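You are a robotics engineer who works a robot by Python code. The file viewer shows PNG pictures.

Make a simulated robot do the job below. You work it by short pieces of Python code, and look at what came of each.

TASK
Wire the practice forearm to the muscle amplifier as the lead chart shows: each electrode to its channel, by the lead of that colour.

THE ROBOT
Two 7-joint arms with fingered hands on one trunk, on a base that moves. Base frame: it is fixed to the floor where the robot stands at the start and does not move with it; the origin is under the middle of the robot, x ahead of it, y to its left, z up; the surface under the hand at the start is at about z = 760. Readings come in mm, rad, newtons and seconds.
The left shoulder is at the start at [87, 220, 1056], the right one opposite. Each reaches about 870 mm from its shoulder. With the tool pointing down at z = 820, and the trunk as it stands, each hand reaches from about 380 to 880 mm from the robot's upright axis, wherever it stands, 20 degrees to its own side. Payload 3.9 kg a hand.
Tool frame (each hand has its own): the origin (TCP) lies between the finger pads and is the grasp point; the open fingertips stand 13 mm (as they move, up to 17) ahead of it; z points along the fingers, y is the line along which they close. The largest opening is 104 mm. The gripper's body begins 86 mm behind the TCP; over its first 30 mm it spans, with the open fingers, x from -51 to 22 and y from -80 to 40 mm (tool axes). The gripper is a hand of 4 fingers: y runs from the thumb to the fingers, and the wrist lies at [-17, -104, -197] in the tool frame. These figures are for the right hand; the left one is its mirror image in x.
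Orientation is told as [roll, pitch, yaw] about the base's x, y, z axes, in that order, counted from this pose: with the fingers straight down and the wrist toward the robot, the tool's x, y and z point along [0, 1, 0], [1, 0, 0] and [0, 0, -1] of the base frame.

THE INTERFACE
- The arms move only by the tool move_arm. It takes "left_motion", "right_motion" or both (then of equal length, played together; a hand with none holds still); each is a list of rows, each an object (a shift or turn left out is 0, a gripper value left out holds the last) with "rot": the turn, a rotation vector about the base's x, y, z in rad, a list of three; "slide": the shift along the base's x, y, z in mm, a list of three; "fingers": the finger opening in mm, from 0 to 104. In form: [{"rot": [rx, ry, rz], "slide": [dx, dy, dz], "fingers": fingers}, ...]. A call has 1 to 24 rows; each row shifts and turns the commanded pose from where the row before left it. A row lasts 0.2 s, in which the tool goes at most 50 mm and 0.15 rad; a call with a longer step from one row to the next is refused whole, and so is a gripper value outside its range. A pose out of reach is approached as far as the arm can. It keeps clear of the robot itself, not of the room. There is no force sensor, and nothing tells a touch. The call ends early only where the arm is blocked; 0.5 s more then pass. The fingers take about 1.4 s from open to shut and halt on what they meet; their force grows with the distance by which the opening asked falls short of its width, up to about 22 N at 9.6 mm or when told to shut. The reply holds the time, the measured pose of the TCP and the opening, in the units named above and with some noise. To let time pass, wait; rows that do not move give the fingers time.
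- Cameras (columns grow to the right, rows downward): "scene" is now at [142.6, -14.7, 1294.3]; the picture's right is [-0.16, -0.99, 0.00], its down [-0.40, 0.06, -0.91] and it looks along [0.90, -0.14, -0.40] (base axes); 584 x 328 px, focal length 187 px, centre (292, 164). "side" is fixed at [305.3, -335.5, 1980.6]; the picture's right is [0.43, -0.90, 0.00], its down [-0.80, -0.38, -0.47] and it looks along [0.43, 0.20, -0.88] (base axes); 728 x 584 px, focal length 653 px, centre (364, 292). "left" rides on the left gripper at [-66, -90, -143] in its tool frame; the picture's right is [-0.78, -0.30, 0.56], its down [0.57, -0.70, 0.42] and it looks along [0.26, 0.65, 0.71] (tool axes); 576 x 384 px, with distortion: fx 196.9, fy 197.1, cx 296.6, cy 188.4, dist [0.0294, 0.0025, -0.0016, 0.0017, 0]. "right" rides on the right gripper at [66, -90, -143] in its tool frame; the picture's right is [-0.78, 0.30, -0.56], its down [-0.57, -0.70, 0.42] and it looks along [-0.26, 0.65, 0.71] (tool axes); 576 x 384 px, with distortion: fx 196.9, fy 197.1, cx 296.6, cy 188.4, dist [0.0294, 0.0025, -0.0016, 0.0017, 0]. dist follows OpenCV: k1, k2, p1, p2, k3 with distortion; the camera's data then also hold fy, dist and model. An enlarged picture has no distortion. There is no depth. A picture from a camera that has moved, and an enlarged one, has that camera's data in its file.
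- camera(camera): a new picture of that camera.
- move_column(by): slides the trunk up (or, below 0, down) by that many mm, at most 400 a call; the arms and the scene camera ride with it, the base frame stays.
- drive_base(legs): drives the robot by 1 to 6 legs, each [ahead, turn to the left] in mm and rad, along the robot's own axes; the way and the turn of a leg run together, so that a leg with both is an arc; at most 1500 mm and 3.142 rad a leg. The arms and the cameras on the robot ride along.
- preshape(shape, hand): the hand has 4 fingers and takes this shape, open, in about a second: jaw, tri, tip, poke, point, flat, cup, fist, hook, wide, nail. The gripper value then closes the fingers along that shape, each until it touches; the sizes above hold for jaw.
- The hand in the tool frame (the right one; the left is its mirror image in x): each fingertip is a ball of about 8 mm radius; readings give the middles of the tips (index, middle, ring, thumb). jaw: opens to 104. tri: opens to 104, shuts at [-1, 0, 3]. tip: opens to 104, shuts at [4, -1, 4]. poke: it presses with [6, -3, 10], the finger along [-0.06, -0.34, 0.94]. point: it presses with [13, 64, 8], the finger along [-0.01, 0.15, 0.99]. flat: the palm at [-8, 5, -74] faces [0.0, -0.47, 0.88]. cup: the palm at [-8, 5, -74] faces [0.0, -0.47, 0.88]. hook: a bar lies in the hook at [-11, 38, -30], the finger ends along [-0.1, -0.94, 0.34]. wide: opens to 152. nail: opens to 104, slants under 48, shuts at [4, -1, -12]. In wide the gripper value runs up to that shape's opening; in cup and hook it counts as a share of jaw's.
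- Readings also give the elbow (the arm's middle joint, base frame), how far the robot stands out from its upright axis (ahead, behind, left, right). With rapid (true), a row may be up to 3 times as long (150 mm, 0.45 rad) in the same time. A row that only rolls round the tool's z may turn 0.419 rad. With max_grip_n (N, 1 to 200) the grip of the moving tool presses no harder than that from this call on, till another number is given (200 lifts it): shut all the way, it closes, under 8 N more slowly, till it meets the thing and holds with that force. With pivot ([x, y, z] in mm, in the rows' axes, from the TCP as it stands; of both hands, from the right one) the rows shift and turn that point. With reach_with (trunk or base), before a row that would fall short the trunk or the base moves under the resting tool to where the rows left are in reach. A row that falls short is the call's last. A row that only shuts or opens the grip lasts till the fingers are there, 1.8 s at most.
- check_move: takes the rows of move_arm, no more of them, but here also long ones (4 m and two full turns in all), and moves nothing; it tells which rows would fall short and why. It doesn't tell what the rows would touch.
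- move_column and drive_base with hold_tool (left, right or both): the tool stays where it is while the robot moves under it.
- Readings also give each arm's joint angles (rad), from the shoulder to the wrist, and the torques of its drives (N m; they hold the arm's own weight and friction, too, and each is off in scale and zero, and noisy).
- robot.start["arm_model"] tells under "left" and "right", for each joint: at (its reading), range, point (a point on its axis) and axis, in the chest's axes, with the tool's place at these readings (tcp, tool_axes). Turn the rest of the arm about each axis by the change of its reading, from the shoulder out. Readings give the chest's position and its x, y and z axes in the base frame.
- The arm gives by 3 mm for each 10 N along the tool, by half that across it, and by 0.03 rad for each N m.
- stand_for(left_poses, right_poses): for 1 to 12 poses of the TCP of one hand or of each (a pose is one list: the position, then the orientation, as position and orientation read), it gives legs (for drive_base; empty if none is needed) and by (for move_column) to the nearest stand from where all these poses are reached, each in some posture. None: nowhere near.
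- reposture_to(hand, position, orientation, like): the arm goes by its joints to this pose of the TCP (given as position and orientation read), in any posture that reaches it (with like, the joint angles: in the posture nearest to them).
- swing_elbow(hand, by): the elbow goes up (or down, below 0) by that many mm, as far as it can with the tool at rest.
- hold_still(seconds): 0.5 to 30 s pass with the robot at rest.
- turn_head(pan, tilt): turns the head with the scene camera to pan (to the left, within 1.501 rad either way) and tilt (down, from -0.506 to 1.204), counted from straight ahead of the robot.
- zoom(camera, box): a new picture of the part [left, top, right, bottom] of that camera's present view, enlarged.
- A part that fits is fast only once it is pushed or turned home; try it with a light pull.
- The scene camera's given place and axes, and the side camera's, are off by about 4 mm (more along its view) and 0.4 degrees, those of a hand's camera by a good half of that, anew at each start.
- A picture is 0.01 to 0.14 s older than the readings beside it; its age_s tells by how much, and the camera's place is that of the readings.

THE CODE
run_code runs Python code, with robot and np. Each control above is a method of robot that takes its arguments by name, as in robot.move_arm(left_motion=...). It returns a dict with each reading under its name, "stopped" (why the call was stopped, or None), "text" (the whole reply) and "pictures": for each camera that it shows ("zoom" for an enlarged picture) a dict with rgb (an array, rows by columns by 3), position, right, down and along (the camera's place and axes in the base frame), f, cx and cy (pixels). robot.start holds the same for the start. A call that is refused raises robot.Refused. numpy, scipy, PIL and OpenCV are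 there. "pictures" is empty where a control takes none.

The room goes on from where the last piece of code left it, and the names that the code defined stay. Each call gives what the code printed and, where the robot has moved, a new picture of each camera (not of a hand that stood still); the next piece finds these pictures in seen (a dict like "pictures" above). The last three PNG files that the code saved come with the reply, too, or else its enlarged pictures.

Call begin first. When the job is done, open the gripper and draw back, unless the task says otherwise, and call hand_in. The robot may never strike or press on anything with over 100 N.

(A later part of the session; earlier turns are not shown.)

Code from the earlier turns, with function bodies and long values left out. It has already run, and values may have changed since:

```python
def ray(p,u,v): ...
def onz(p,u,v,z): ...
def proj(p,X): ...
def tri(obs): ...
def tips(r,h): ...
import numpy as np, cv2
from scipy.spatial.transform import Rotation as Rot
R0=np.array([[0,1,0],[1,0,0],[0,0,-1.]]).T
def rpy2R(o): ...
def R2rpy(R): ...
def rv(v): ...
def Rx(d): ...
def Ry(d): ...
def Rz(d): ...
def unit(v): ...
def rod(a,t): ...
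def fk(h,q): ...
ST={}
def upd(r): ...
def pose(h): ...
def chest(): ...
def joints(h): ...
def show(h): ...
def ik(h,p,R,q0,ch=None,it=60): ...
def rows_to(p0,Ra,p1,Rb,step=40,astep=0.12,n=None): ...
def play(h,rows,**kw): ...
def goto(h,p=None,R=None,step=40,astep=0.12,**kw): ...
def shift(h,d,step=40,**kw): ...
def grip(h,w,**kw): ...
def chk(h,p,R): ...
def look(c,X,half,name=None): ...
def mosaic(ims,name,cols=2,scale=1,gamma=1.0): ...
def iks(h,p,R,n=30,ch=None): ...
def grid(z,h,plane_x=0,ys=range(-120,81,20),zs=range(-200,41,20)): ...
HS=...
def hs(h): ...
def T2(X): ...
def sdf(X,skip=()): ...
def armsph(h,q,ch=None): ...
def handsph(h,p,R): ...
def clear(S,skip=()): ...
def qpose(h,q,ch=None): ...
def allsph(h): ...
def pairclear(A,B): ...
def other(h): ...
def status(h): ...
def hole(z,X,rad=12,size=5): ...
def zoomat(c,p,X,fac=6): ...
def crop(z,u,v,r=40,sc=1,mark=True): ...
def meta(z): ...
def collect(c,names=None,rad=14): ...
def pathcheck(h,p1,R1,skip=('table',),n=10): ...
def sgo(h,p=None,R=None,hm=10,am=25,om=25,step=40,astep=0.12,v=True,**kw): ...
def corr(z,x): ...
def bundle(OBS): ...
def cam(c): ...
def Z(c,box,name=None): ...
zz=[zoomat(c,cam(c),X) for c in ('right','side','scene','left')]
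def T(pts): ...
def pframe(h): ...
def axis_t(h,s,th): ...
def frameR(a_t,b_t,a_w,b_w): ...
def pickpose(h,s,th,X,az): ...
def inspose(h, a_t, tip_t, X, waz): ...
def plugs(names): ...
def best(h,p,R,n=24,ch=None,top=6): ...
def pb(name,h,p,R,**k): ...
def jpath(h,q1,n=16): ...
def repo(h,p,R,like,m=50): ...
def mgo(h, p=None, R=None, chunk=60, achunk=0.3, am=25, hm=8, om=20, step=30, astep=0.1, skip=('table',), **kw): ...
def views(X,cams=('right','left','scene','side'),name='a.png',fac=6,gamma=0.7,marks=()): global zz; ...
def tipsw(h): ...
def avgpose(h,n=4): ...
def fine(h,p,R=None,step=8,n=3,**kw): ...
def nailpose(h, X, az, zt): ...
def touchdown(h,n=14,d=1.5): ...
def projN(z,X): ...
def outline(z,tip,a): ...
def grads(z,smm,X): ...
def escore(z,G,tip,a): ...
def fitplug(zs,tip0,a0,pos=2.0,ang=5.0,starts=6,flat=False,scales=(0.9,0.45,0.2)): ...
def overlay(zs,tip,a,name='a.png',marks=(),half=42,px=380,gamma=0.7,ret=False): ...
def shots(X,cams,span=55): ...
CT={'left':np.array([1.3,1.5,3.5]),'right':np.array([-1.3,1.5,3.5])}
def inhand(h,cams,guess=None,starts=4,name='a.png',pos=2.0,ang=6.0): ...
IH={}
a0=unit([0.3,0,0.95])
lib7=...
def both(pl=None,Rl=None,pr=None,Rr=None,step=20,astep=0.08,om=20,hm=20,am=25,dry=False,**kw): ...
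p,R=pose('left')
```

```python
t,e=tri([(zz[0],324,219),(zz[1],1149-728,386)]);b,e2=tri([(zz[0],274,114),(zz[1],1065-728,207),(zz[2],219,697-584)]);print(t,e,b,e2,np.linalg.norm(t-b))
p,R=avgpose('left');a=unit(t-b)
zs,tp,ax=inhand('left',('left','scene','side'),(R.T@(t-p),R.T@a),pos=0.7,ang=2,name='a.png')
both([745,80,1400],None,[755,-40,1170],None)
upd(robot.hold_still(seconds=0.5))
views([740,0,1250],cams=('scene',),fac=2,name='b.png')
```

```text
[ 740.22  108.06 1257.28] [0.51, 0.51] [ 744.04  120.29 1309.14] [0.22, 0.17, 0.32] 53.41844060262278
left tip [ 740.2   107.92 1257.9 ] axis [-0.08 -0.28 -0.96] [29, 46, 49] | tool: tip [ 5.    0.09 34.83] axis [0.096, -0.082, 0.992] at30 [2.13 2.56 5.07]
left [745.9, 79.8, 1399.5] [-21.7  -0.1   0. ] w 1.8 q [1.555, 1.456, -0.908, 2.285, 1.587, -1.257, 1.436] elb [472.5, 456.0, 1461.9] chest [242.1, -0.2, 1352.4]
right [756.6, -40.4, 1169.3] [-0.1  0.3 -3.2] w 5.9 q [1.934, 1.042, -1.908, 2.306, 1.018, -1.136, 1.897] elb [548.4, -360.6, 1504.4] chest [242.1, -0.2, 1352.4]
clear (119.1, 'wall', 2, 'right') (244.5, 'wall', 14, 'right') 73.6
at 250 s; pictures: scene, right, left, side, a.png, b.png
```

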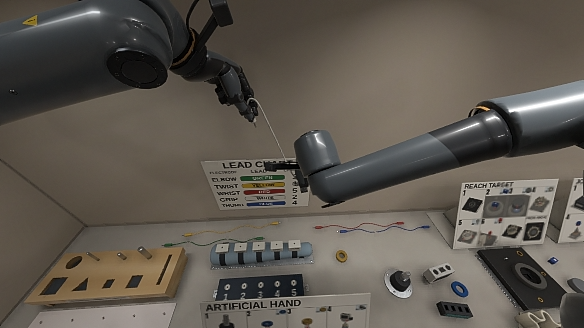

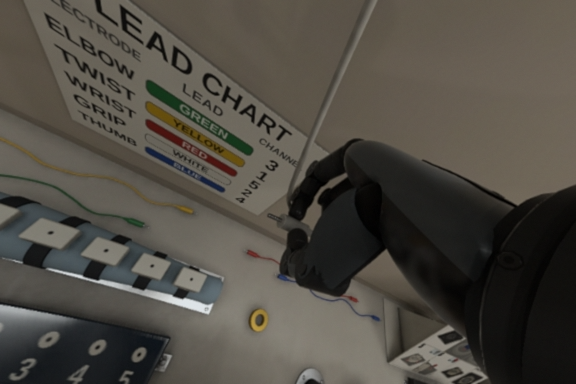

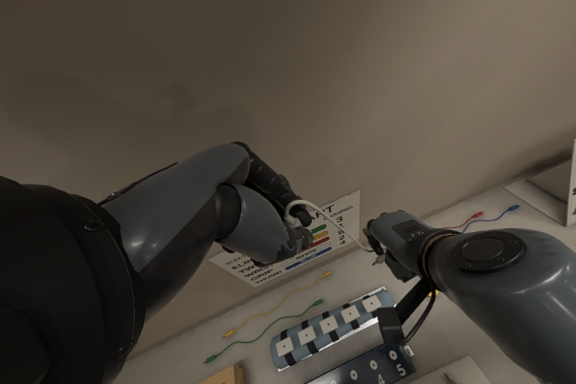

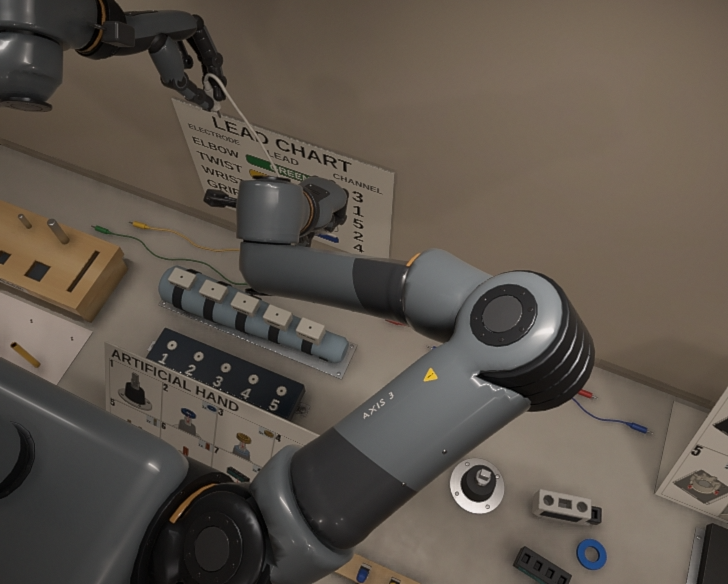

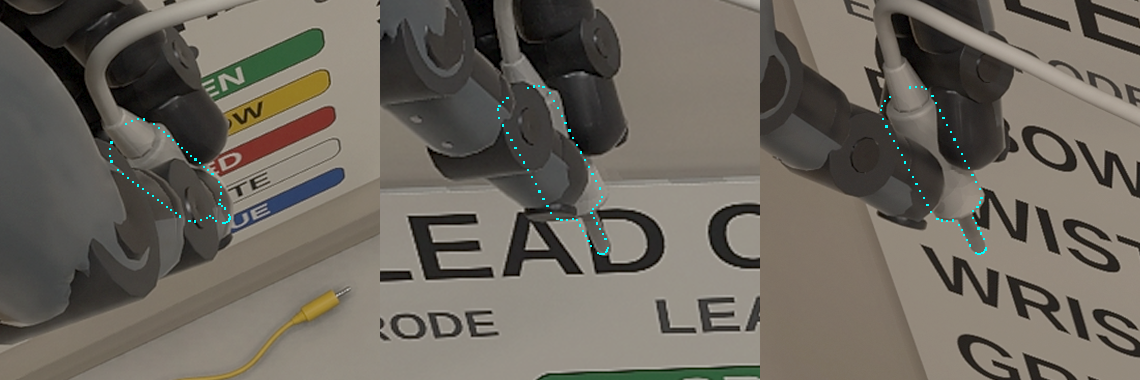

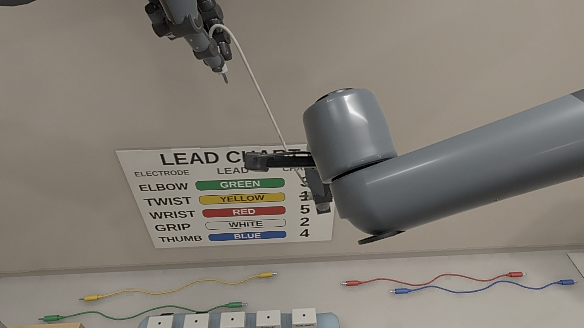

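```python
shift('right',[0,25,10],step=15)
grip('right',46); upd(robot.hold_still(seconds=1.0))
a1=Z('scene',[200,60,400,260])
RR=Rx(22)@R0
mgo('right',[750,-120,1130],RR,chunk=200,achunk=1,step=20)
upd(robot.preshape(shape='tri',hand='right')); grip('right',44)
upd(robot.hold_still(seconds=4))
print(ST['left_grip_width'],ST['left_fingertips'])
views([745,50,1080],cams=('right','scene','side','left'),fac=4,name='b.png')
```

```text
right [752.3, -119.2, 1131.6] [22.2 -0.2  0. ] w 45.6 q [1.606, 1.524, -1.977, 2.396, 0.553, -0.6, 1.913] elb [453.8, -470.0, 1442.5] chest [242.2, 0.6, 1354.4]
right hand (126.7, 'wall', 2) arm (196.5, 'card', 13) other arm 199.4
1.8 [[-7.1, 5.7, 3.8], [10.7, 7.8, 3.9], [30.2, -3.8, -64.8], [-0.3, -10.2, 2.4]]
at 269 s; pictures: scene, right, side, b.png
```

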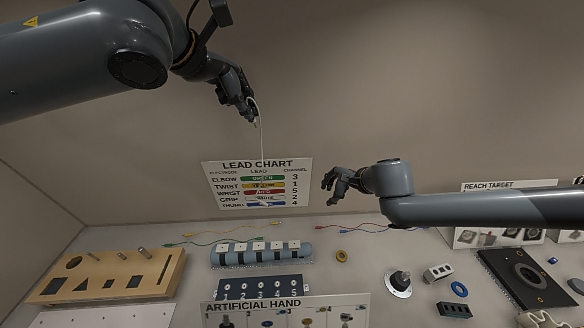

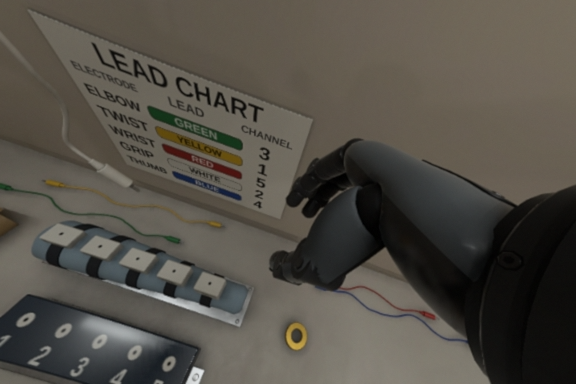

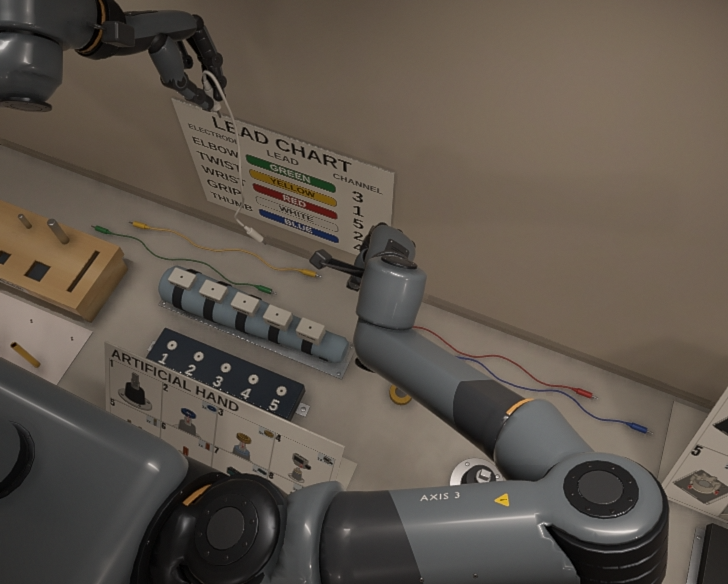

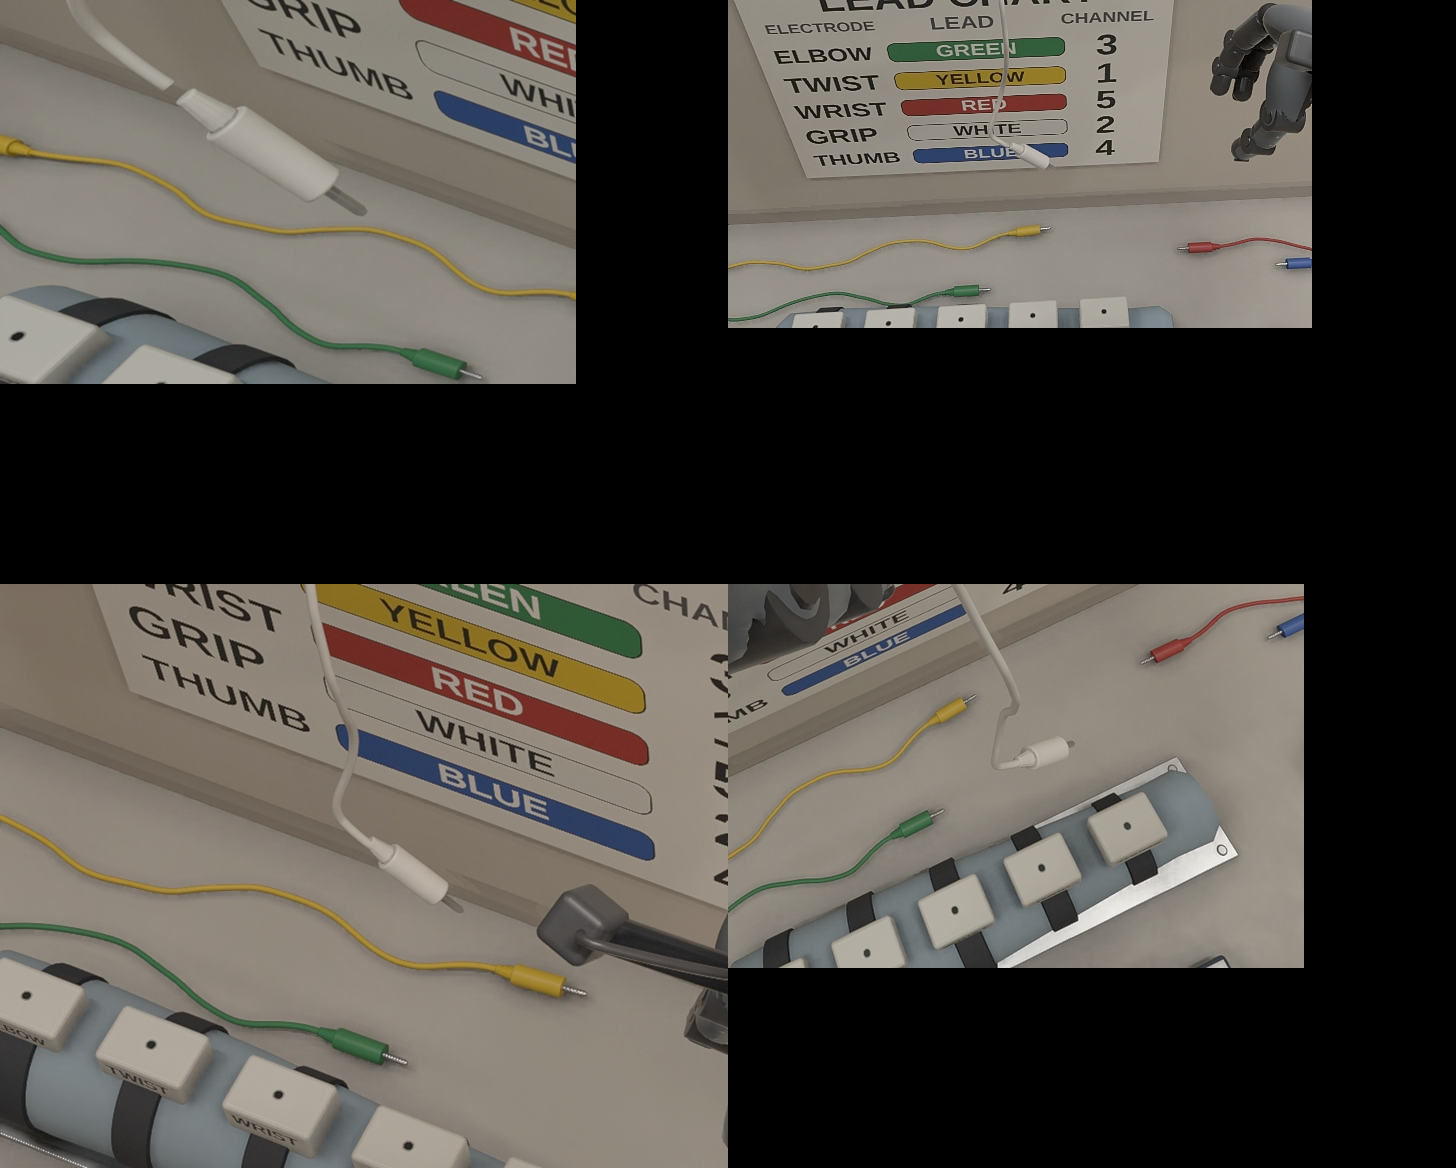

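```python
t,e=tri([(zz[0],366,213),(zz[1],1055-728,167),(zz[2],463,911-584),(zz[3],1075-728,742-584)]);b,e2=tri([(zz[0],186,99),(zz[2],374,843-584),(zz[3],1019-728,763-584)]);print(t,e,b,e2,np.linalg.norm(t-b))
tp,ax=t,unit(t-b)
for k in range(3):
    upd(robot.hold_still(seconds=1.5))
    zs=shots(tp-28*ax,('right','scene','side','left'))
    tp,ax,sc=fitplug(zs,tp,ax,starts=3);print(ST['clock'],tp,ax,sc)
overlay(zs,tp,ax,half=55)
```

```text
[ 747.01   16.68 1080.88] [8.65, 7.06, 10.63, 3.91] [ 741.     44.67 1121.15] [5.1, 7.76, 3.88] 49.41057997780111
273.3 [ 748.91   13.74 1083.36] [ 0.19 -0.54 -0.82] [46, 49, 5, 1]
277.1 [ 749.76   13.62 1081.76] [ 0.19 -0.57 -0.8 ] [46, 47, 9, 1]
278.8 [ 756.08   11.92 1084.84] [ 0.52 -0.6  -0.61] [11, 78, 12, 2]
at 279 s; pictures: scene, side, a.png
```

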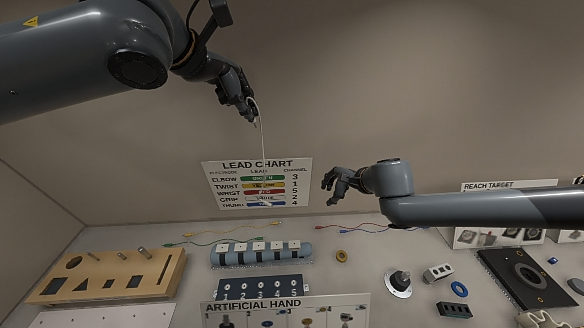

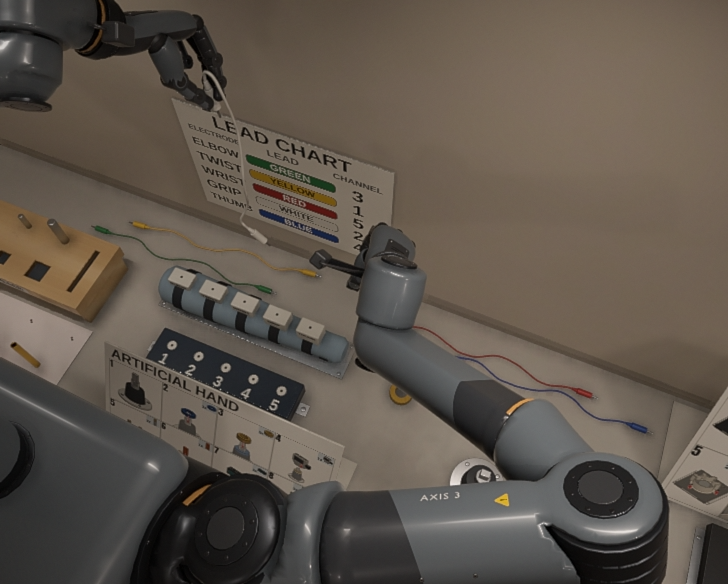

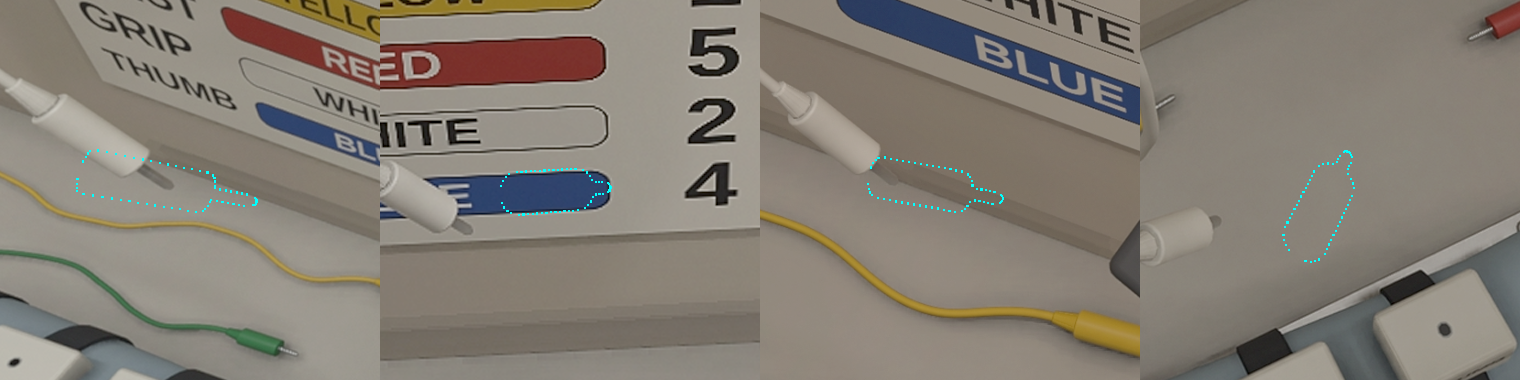

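```python
upd(robot.hold_still(seconds=20))
ims=[]
for k in range(4):
    upd(robot.hold_still(seconds=0.5)); z=zoomat('right',cam('right'),np.array([745,35,1105.]),3.5); ims.append(z); print(ST['clock'])
mosaic(ims,'b.png',cols=4,scale=0.6,gamma=0.7)
views([745,35,1105],cams=('right','scene','side','left'),fac=5,name='a.png')
```

```text
299.5
300.0
300.5
301.0
at 301 s; pictures: scene, side, b.png, a.png
```

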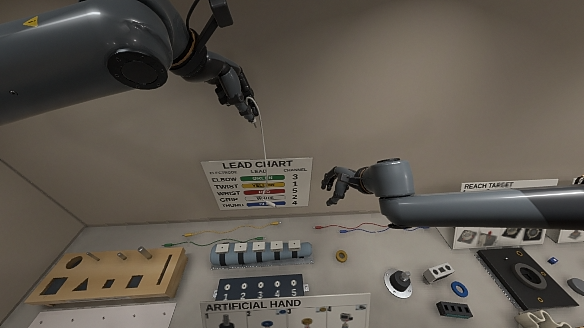

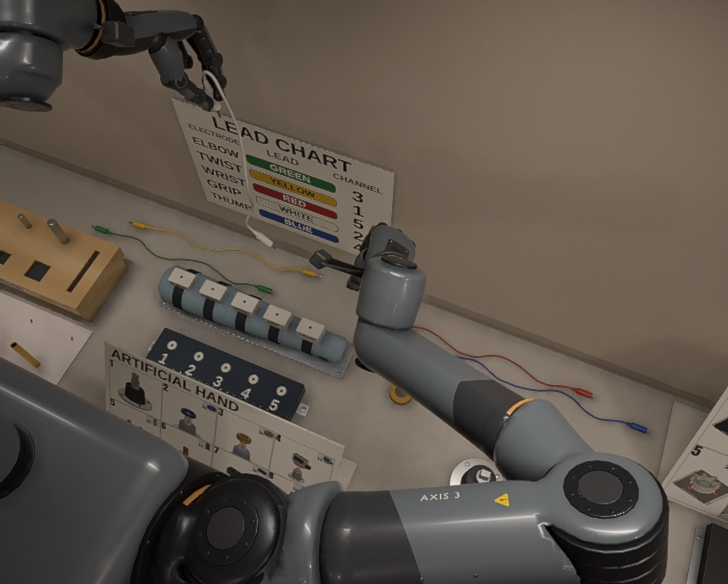

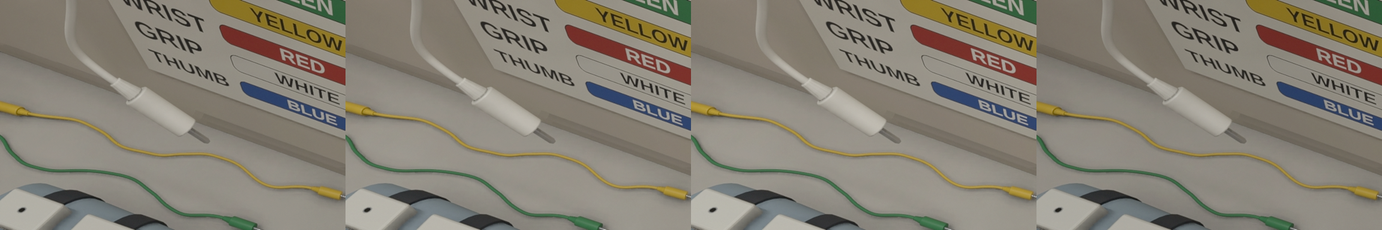

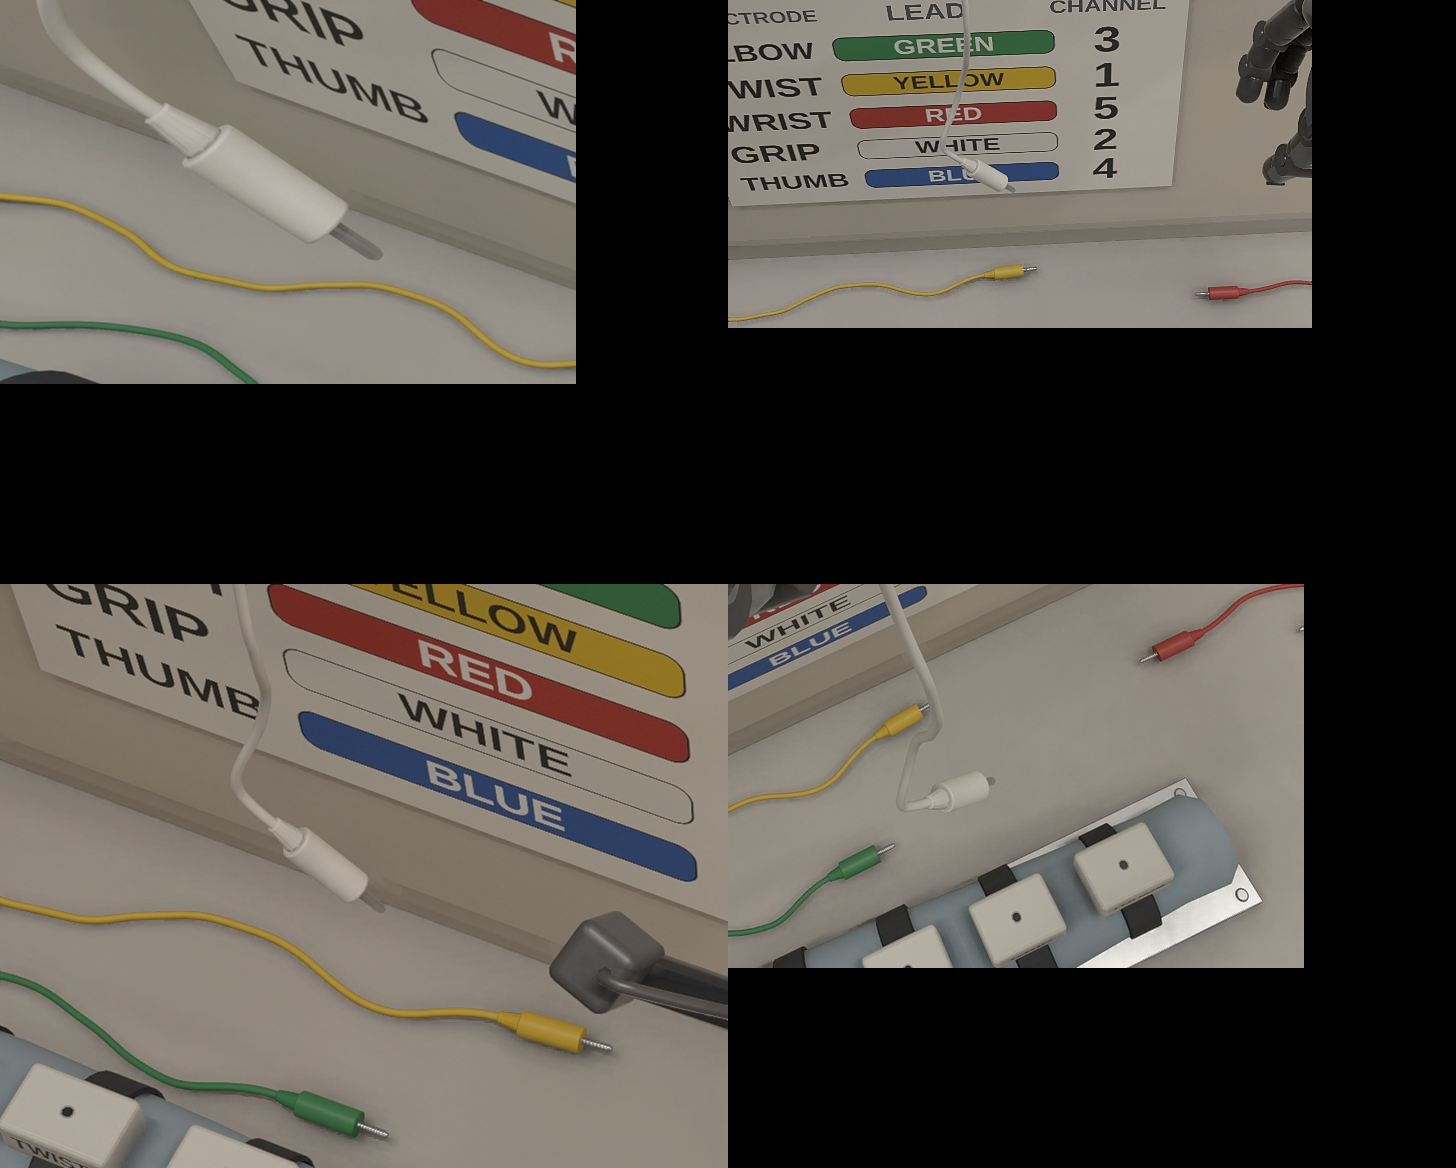

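```python
t,e=tri([(zz[0],381,257),(zz[1],1015-728,191),(zz[2],384,910-584)]);b,e2=tri([(zz[0],157,113),(zz[2],277,825-584),(zz[3],935-728,801-584)]);print(t,e,b,e2,np.linalg.norm(t-b))
tp,ax,sc=fitplug(zz,t,unit(t-b),starts=2);print(tp,ax,sc)
tL,aL=IH['left']
pL,RLi=inspose('left',aL,tL,[690,90,1340],50);print(pL,np.degrees(R2rpy(RLi)))
print(chk('left',pL,RLi)['text'].split('\n')[0]);print(pathcheck('left',pL,RLi))
pb('left hi','left',pL,RLi)
```

```text
[ 759.66   41.77 1058.49] [0.51, 0.68, 0.55] [ 750.24   69.55 1103.5 ] [1.21, 0.68, 1.22] 53.728847742884426
[ 760.19   42.35 1057.92] [ 0.14 -0.6  -0.79] [54, 70, 48, 9]
[ 689.75   93.4  1375.03] [  -5.5    -4.72 -114.43]
every row is in reach
((86.3, 'wall', 27), (114.6, 'wall', 14), 175.8, array([ 1.37,  1.11, -0.65,  1.76,  2.43, -1.68, -0.72]))
left hi [ 689.75   93.4  1375.03] [  -5.5    -4.72 -114.43]
    [ 1.45  1.16 -0.76  1.76  2.48 -1.64 -0.77] margin 0.37 (114.0, 'wall', 14) elbow [ 538.24  414.67 1429.35]
    [ 2.39  1.18 -2.32  1.63 -0.08  1.43  1.52] margin 0.24 (75.1, 'wall', 13) elbow [ 478.31  372.47 1577.47]
    [ 1.33  1.03 -0.8   1.48 -0.84  1.75  2.12] margin 0.26 (47.0, 'wall', 13) elbow [ 559.43  398.15 1390.24]
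    [ 1.13  0.73 -0.2   1.79  2.13 -1.98 -0.48] margin 0.03 (116.5, 'wall', 14) elbow [ 581.92  356.88 1316.42]
at 301 s; pictures: scene, side
```

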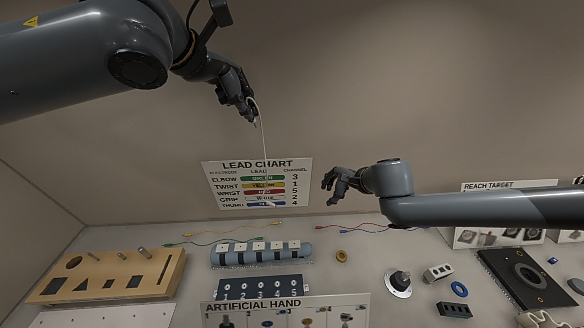

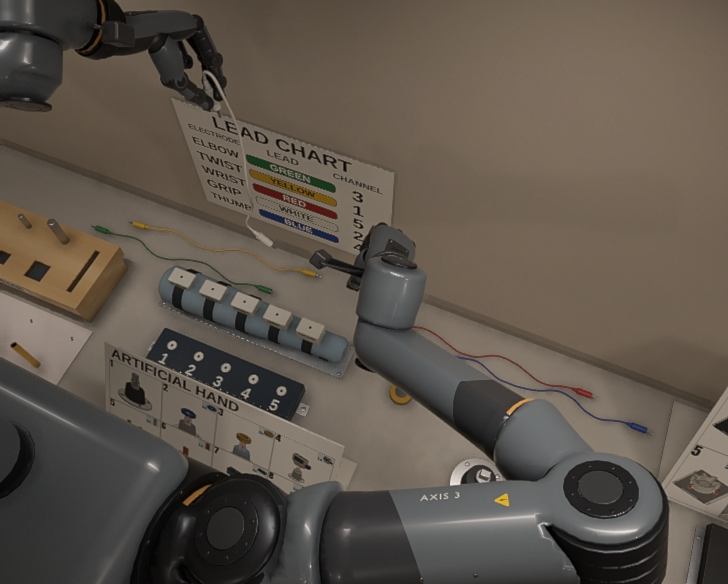

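```python
mgo('right',[720,-170,1100],RR,chunk=200,step=20)
mgo('left',pL,RLi,chunk=400,achunk=1.1,step=10,astep=0.05)
upd(robot.hold_still(seconds=25))
print(ST['left_grip_width'],ST['left_fingertips'])
views([660,100,1070],cams=('right','scene','side','left'),fac=4,name='a.png')
```

```text
right [718.5, -169.7, 1099.9] [22.3 -0.2  0.1] w 44.8 q [1.456, 1.7, -2.014, 2.442, 0.358, -0.494, 1.897] elb [404.6, -490.9, 1433.0] chest [240.7, -0.2, 1355.1]
right hand (162.8, 'wall', 2) arm (167.0, 'card', 13) other arm 266.0
left [690.1, 95.8, 1375.3] [  -6.    -4.7 -114.2] w 1.8 q [1.379, 1.108, -0.654, 1.758, 2.433, -1.691, -0.723] elb [543.6, 412.3, 1409.6] chest [241.7, 0.2, 1353.4]
left hand (84.8, 'wall', 27) arm (113.8, 'wall', 14) other arm 244.4
1.8 [[-7.1, 5.7, 3.8], [10.7, 7.8, 3.9], [30.2, -3.8, -64.8], [0.1, -8.5, 2.4]]
at 337 s; pictures: scene, right, left, side, a.png
```

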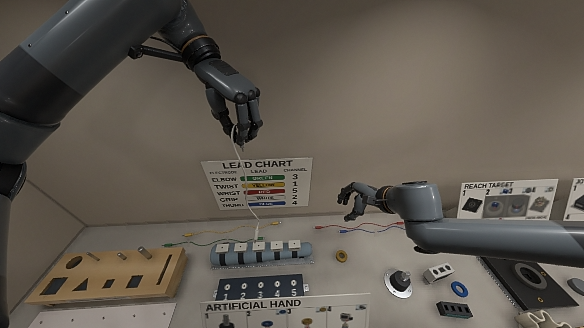

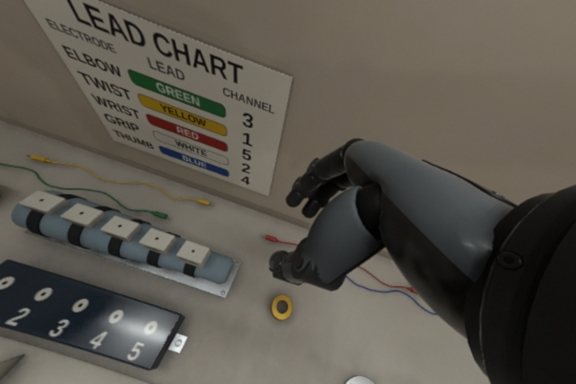

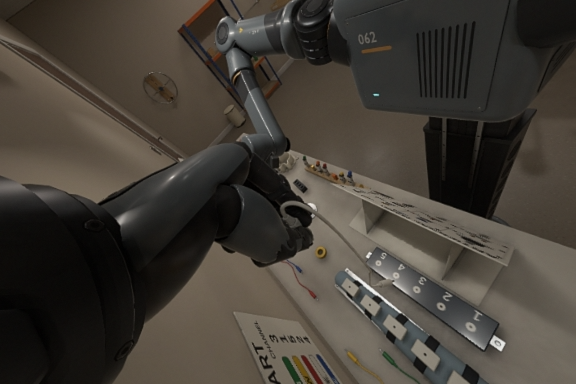

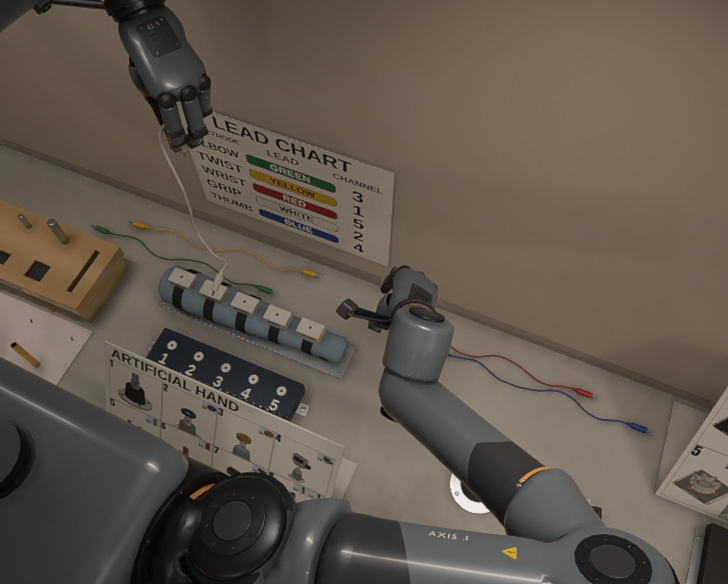

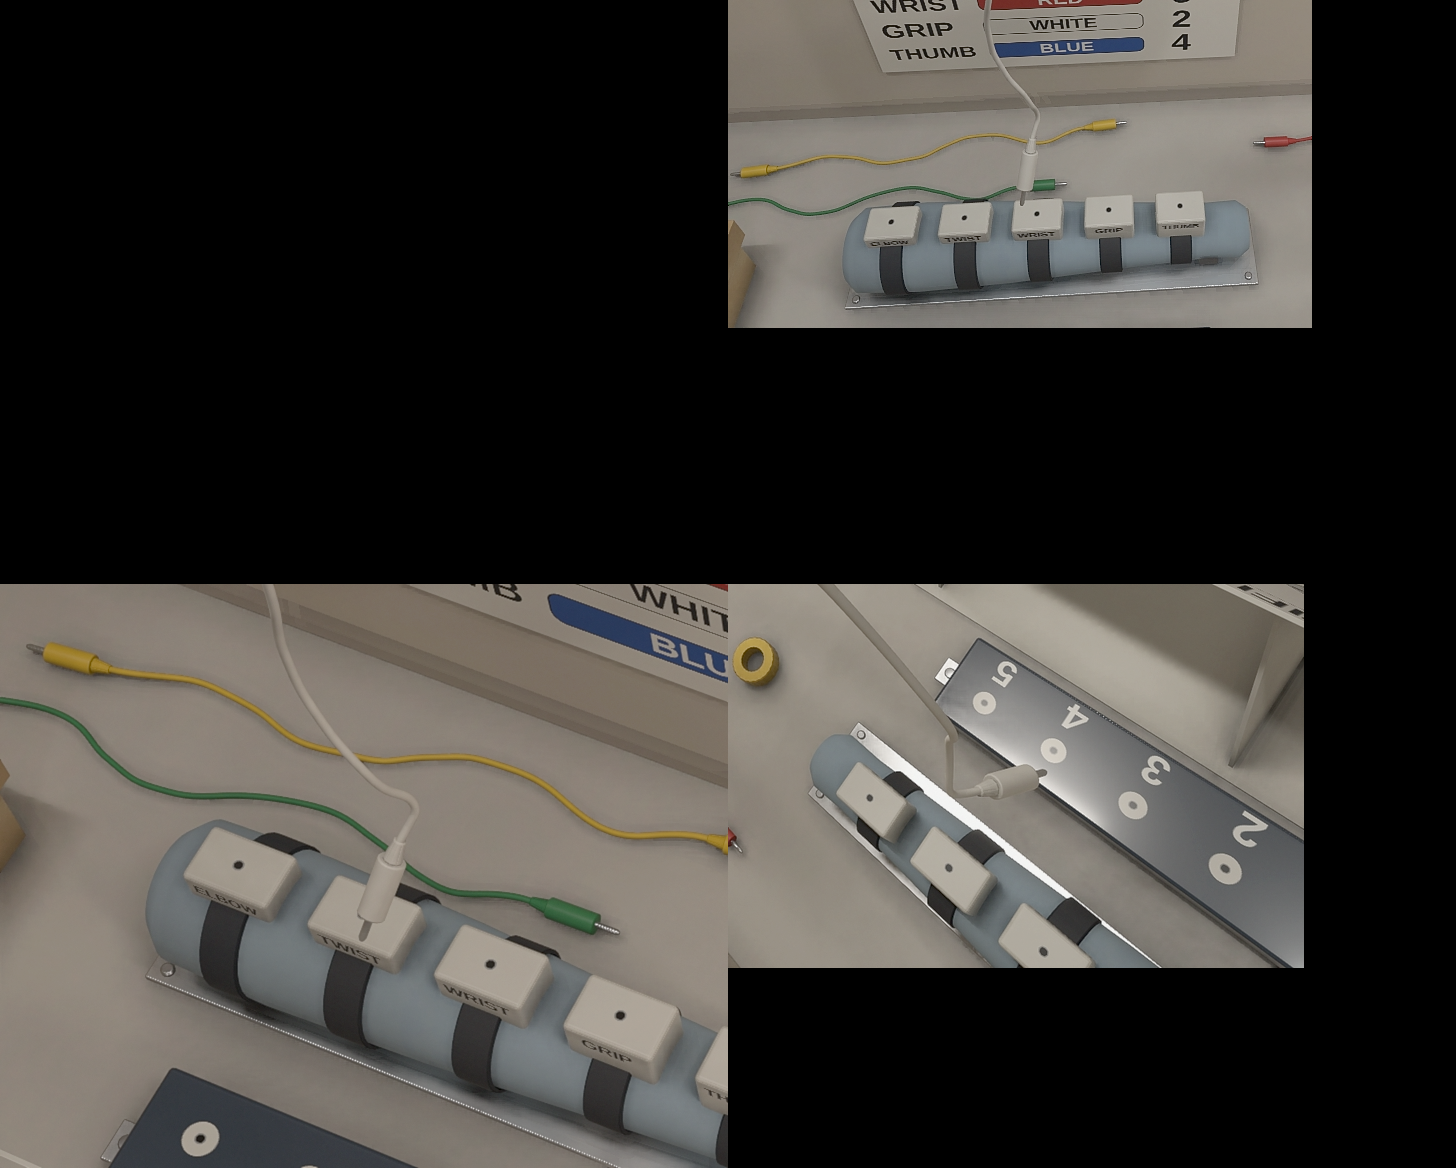

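```python
def O(i,u,v): return (zz[i],u-728*(i%2),v-584*(i//2))
t,e=tri([O(1,1022,206),O(2,362,941),O(3,1047,772)]);b,e2=tri([O(1,1031,140),O(2,399,845),O(3,978,790)]);print(t,e,b,e2,np.linalg.norm(t-b))
tp,ax,sc=fitplug(zz,t,unit(t-b),starts=2);print(tp,ax,sc)
def curve3d(zA,A,zB,B):
    B=np.array(B,float);D=np.concatenate([np.linspace(B[i],B[i+1],30) for i in range(len(B)-1)]);out=[];j0=0
    for u,v in A:
        rs=[tri([(zA,u,v),(zB,*d)]) for d in D[j0:]];j=int(np.argmin([r[1][0] for r in rs]));out.append(rs[j][0]);j0+=j
    return np.array(out)
cab=curve3d(zz[2],[(399,261),(416,219),(385,198),(340,162),(300,112),(280,62),(271,2)],zz[1],[(303,140),(310,120),(305,106),(285,85),(270,60),(261,30),(261,0)])
print(cab)
pl_,Rl_=pose('left');top=pl_+Rl_@np.array([-35,0,-20]);print(top)
def dense(P,d=5):
    return np.concatenate([np.linspace(P[i],P[i+1],max(2,int(np.linalg.norm(P[i+1]-P[i])/d))) for i in range(len(P)-1)])
def trisph(h,p,R,w=44):
    a=HS.copy();o=w/2+8
    a[0]=[10,o,4,8];a[1]=[10,o+7,-9,8.5];a[2]=[11,o+11,-32,9.5];a[3]=[11,o*0.5+22,-55,10]
    a[5]=[-11,o,4,8];a[6]=[-11,o+7,-9,8.5];a[7]=[-11,o+9,-20,8.5];a[8]=[-11,o+11,-32,9.5];a[9]=[-11,o*0.5+22,-55,10]
    a[16]=[0,-o,3,8];a[17]=[0,-o-6,-13,9.5];a[18]=[1,-o-8,-28,9.5];a[19]=[2,-o*0.6-26,-43,13];a[20]=[3,-o*0.3-26,-70,17]
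    if h=='left': a[:,0]*=-1
    a[:,:3]=a[:,:3]@R.T+p;return a
def plan_take(h,tp,ax,cab,yaws=range(-60,131,10),top=8):
    C=np.r_[np.c_[dense(cab),np.full(len(dense(cab)),2.0)],[np.r_[tp-t*ax,6] for t in(18,26,34,40)]];m=1 if h=='right' else -1;res=[];Oa=allsph(other(h))
    for yaw in yaws:
        for tx in range(-20,25,10):
            for ty in(-10,0,10):
                at=unit([-m*np.tan(np.radians(tx)),np.tan(np.radians(ty)),1]);R=frameR(at,np.array([0,1.,0]),ax,Rz(m*yaw)@[1,0,0]);p=tp-30*ax-R@CT[h]
                bestc=None
                for dt in([-1,0,0],[-0.8,0,-0.6],[-0.5,0,-0.87]):
                    d=R@(np.array(dt)*[m,1,1]);c=min(pairclear(trisph(h,p+d*s_,R),C) for s_ in(0,10,20,35,50,70))
                    if bestc is None or c>bestc[0]: bestc=(c,d)
                A=trisph(h,p,R);env=clear(A)[0];oc=pairclear(A,Oa)
                res.append((min(bestc[0],11)-0.12*abs(tx)-0.25*abs(ty)+min(env-45,0)+min(oc-35,0),bestc[0],yaw,tx,ty,env,oc,p,R,bestc[1]))
    res.sort(key=lambda r:-r[0]);out=[]
    for r in res:
        if all(o[2]!=r[2] for o in out): out.append(r)
    for r in out[:top]: print('score %.1f cable %.1f yaw %d tx %d ty %d env %.0f other %.0f'%r[:7],np.degrees(R2rpy(r[8])),r[9],chk(h,r[7],r[8])['text'][:60].split('\n')[0])
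    return out
cab=np.r_[cab,[top]]
PT=plan_take('right',tp,ax,cab)
```

```text
[ 646.88  100.82 1035.49] [0.83, 0.35, 0.74] [ 676.57   92.15 1075.79] [1.61, 0.62, 2.01] 50.80029233476697
[ 646.19  101.16 1036.98] [-0.58  0.18 -0.79] [54, 74, 43]
[[ 677.72   94.12 1071.99]
 [ 690.6    90.68 1087.34]
 [ 679.48   90.72 1119.85]
 [ 670.05   96.21 1155.44]
 [ 664.47   99.74 1194.55]
 [ 663.72   98.58 1228.  ]
 [ 672.6   101.65 1241.1 ]]
[ 661.21  111.14 1398.65]
score 11.0 cable 14.7 yaw 40 tx 0 ty 0 env 122 other 104 [34.37 16.28 50.85] [ 0.54 -0.64 -0.54] every row is in reach
score 11.0 cable 14.7 yaw 50 tx 0 ty 0 env 124 other 116 [36.1  11.28 58.12] [ 0.63 -0.52 -0.58] every row is in reach
score 11.0 cable 15.0 yaw 60 tx 0 ty 0 env 122 other 128 [37.13  6.37 64.8 ] [ 0.85 -0.35  0.39] every row is in reach
score 11.0 cable 15.2 yaw 70 tx 0 ty 0 env 110 other 142 [37.57  1.52 71.17] [ 0.88 -0.29  0.38] every row is in reach
score 11.0 cable 15.2 yaw 80 tx 0 ty 0 env 99 other 156 [37.47 -3.32 77.46] [ 0.9  -0.22  0.39] every row is in reach
score 11.0 cable 14.8 yaw 90 tx 0 ty 0 env 86 other 170 [36.82 -8.19 83.91] [ 0.91 -0.15  0.39] every row is in reach
score 11.0 cable 14.5 yaw 100 tx 0 ty 0 env 74 other 184 [ 35.55 -13.14  90.78] [ 0.81  0.14 -0.57] every row is in reach
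score 11.0 cable 12.3 yaw 110 tx 0 ty 0 env 61 other 199 [ 33.5  -18.16  98.35] [ 0.8   0.29 -0.52] every row is in reach
at 337 s; pictures: scene, side
```

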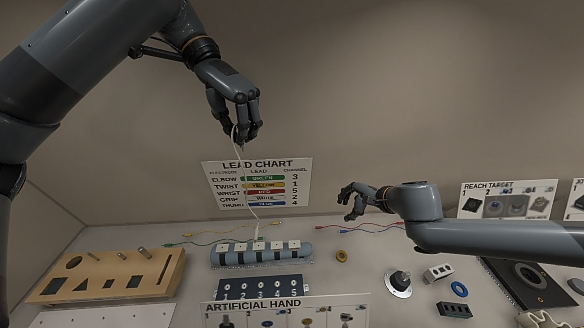

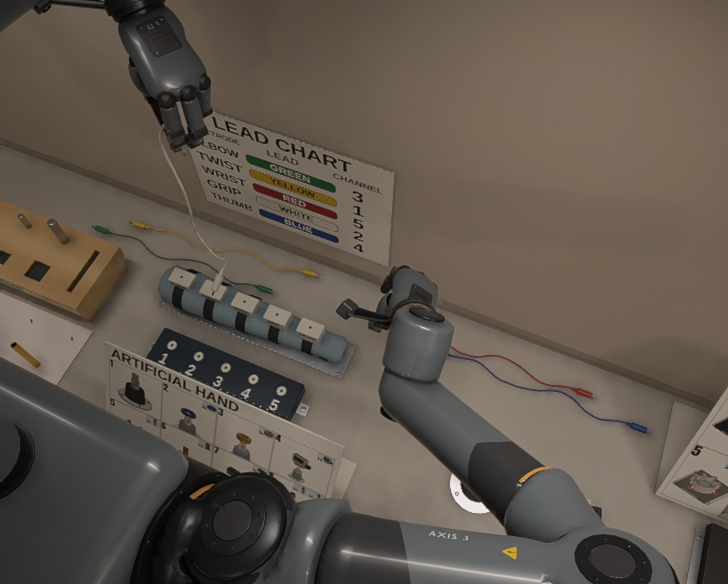

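```python
def cabs(cab): D=dense(cab);return np.c_[D,np.full(len(D),2.0)]
def cabpath(h,p1,R1,C,w=44):
    p0,Ra=pose(h);wv=Rot.from_matrix(R1@Ra.T).as_rotvec()
    return min(pairclear(trisph(h,p0+(p1-p0)*t,rv(wv*t)@Ra,w),C) for t in np.linspace(0,1,15))
r_=PT[0];pg,Rg,d=r_[7:10]
print(cabpath('right',pg+80*d,Rg,cabs(cab)))
if cabpath('right',pg+80*d,Rg,cabs(cab))>15 and mgo('right',pg+80*d,Rg,chunk=150,achunk=0.6,step=25):
    zs=shots(tp-20*ax,('right','scene','side','left'));tp,ax,sc=fitplug(zs,tp,ax,starts=3);print(tp,ax,sc)
    pg=tp-30*ax-Rg@CT['right']
    fine('right',pg,Rg,step=8);upd(robot.hold_still(seconds=1))
    zs=shots(tp-20*ax,('right','scene','side','left'));tp,ax,sc=fitplug(zs,tp,ax,starts=3)
    p,R=avgpose('right');print(tp,ax,sc,'pinch point in tool',R.T@(tp-30*ax-p),R.T@ax)
    overlay(zs,tp,ax,marks=tipsw('right')[[0,1,3]])
```

```text
61.5
right [706.9, 44.1, 1022.3] [33.9 16.4 50.6] w 44.8 q [1.967, 0.48, -2.564, 1.712, 0.777, 0.489, 1.895] elb [605.6, -225.2, 1474.5] chest [239.7, -0.1, 1353.2]
right hand (103.5, 'wall', 27) arm (126.5, 'wall', 14) other arm 163.1
[ 647.78  102.33 1033.5 ] [-0.58  0.17 -0.79] [41, 66, 69, 63]
[ 647.6   102.64 1033.24] [-0.58  0.17 -0.79] [44, 49, 56, 41] pinch point in tool [0.85 1.79 5.82] [-0.01 -0.01  1.  ]
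at 346 s; pictures: scene, right, side, a.png
```

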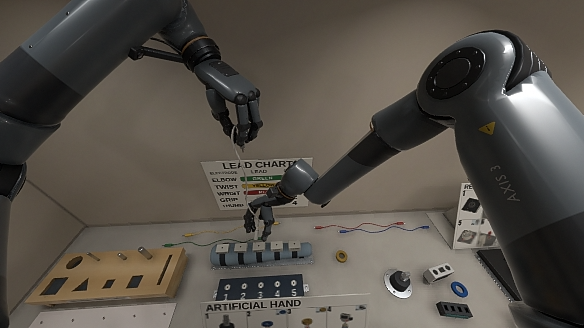

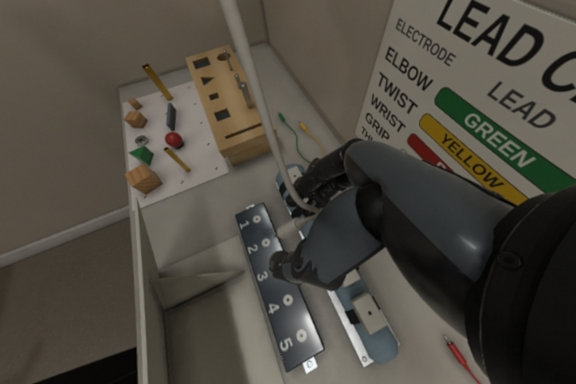

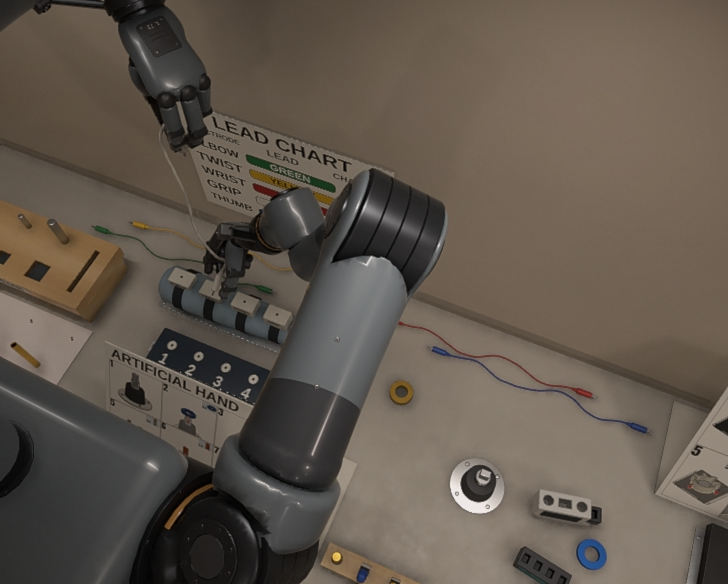

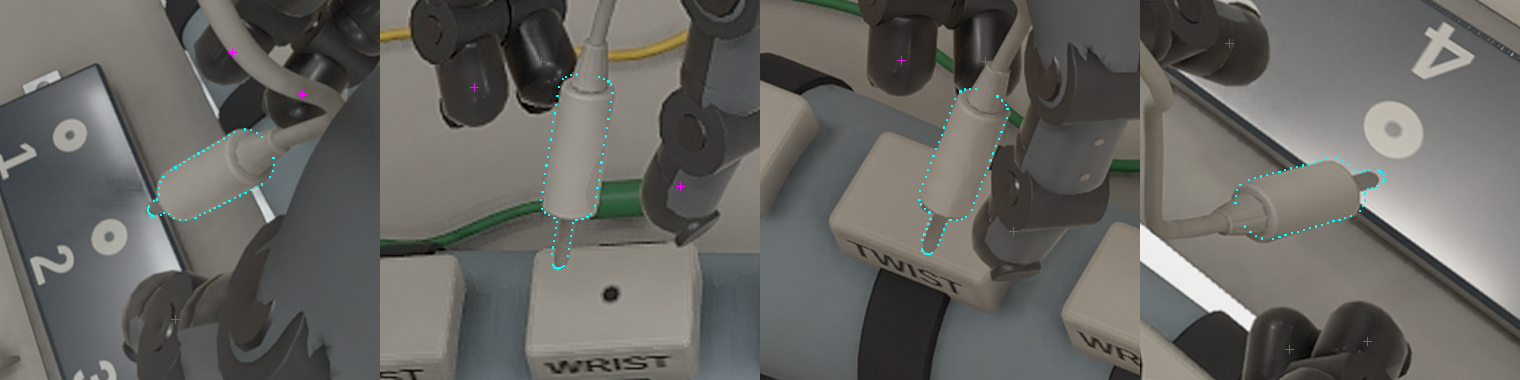

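```python
upd(robot.swing_elbow(hand='right',by=-50));show('right')
def centre_close(h,cams,N=12):
    global tp,ax,zs
    for k in range(3):
        upd(robot.hold_still(seconds=0.5))
        zs=shots(tp-20*ax,cams);tp,ax,sc=fitplug(zs,tp,ax,starts=2)
        p,R=avgpose(h);e=R.T@(tp-30*ax-p)-CT[h];print('off',e,sc)
        if np.linalg.norm(e)<1.3: break
        shift(h,R@e,step=3)
    grip(h,24,max_grip_n=6); grip(h,0,max_grip_n=6); upd(robot.hold_still(seconds=0.5)); grip(h,0,max_grip_n=N); upd(robot.hold_still(seconds=1.0))
    show(h);print(ST[h+'_fingertips'])
centre_close('right',('right','scene','side','left'))
a0=unit([0,-0.05,1]);zs,tp,ax=inhand('right',('right','scene','side','left'),(np.array([-1.5,2.5,4])+30*a0,a0),starts=6)
print(ST['left_grip_width'],ST['left_fingertips'])
```

```text
right [667.7, 92.9, 1060.9] [34.5 16.3 50.6] w 44.8 q [1.847, 0.641, -2.251, 1.728, 0.003, 0.379, 2.58] elb [606.9, -269.6, 1452.4] chest [241.6, -0.1, 1352.5]
off [ 1.58 -0.78  1.16] [42, 56, 63, 44]
off [ 1.13  0.19 -0.33] [10, 54, 64, 57]
right [666.4, 95.6, 1060.3] [34.5 16.3 50.6] w 1.5 q [1.848, 0.642, -2.251, 1.735, 0.005, 0.374, 2.576] elb [607.7, -268.0, 1454.7] chest [242.1, 0.1, 1353.0]
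[[6.5, 5.8, 3.5], [-10.8, 8.1, 4.2], [-30.2, -3.9, -63.9], [-0.4, -11.9, 2.0]]
right tip [ 647.05   96.94 1033.96] axis [-0.61  0.1  -0.79] [28, 41, 51, 35] | tool: tip [-3.1  -3.4  32.39] axis [-0.036, -0.079, 0.996] at30 [-2.01 -1.03  2.5 ]
1.8 [[-7.1, 5.7, 3.8], [10.7, 7.8, 3.9], [30.2, -3.8, -64.8], [0.1, -8.5, 2.4]]
at 357 s; pictures: scene, right, side, a.png
```

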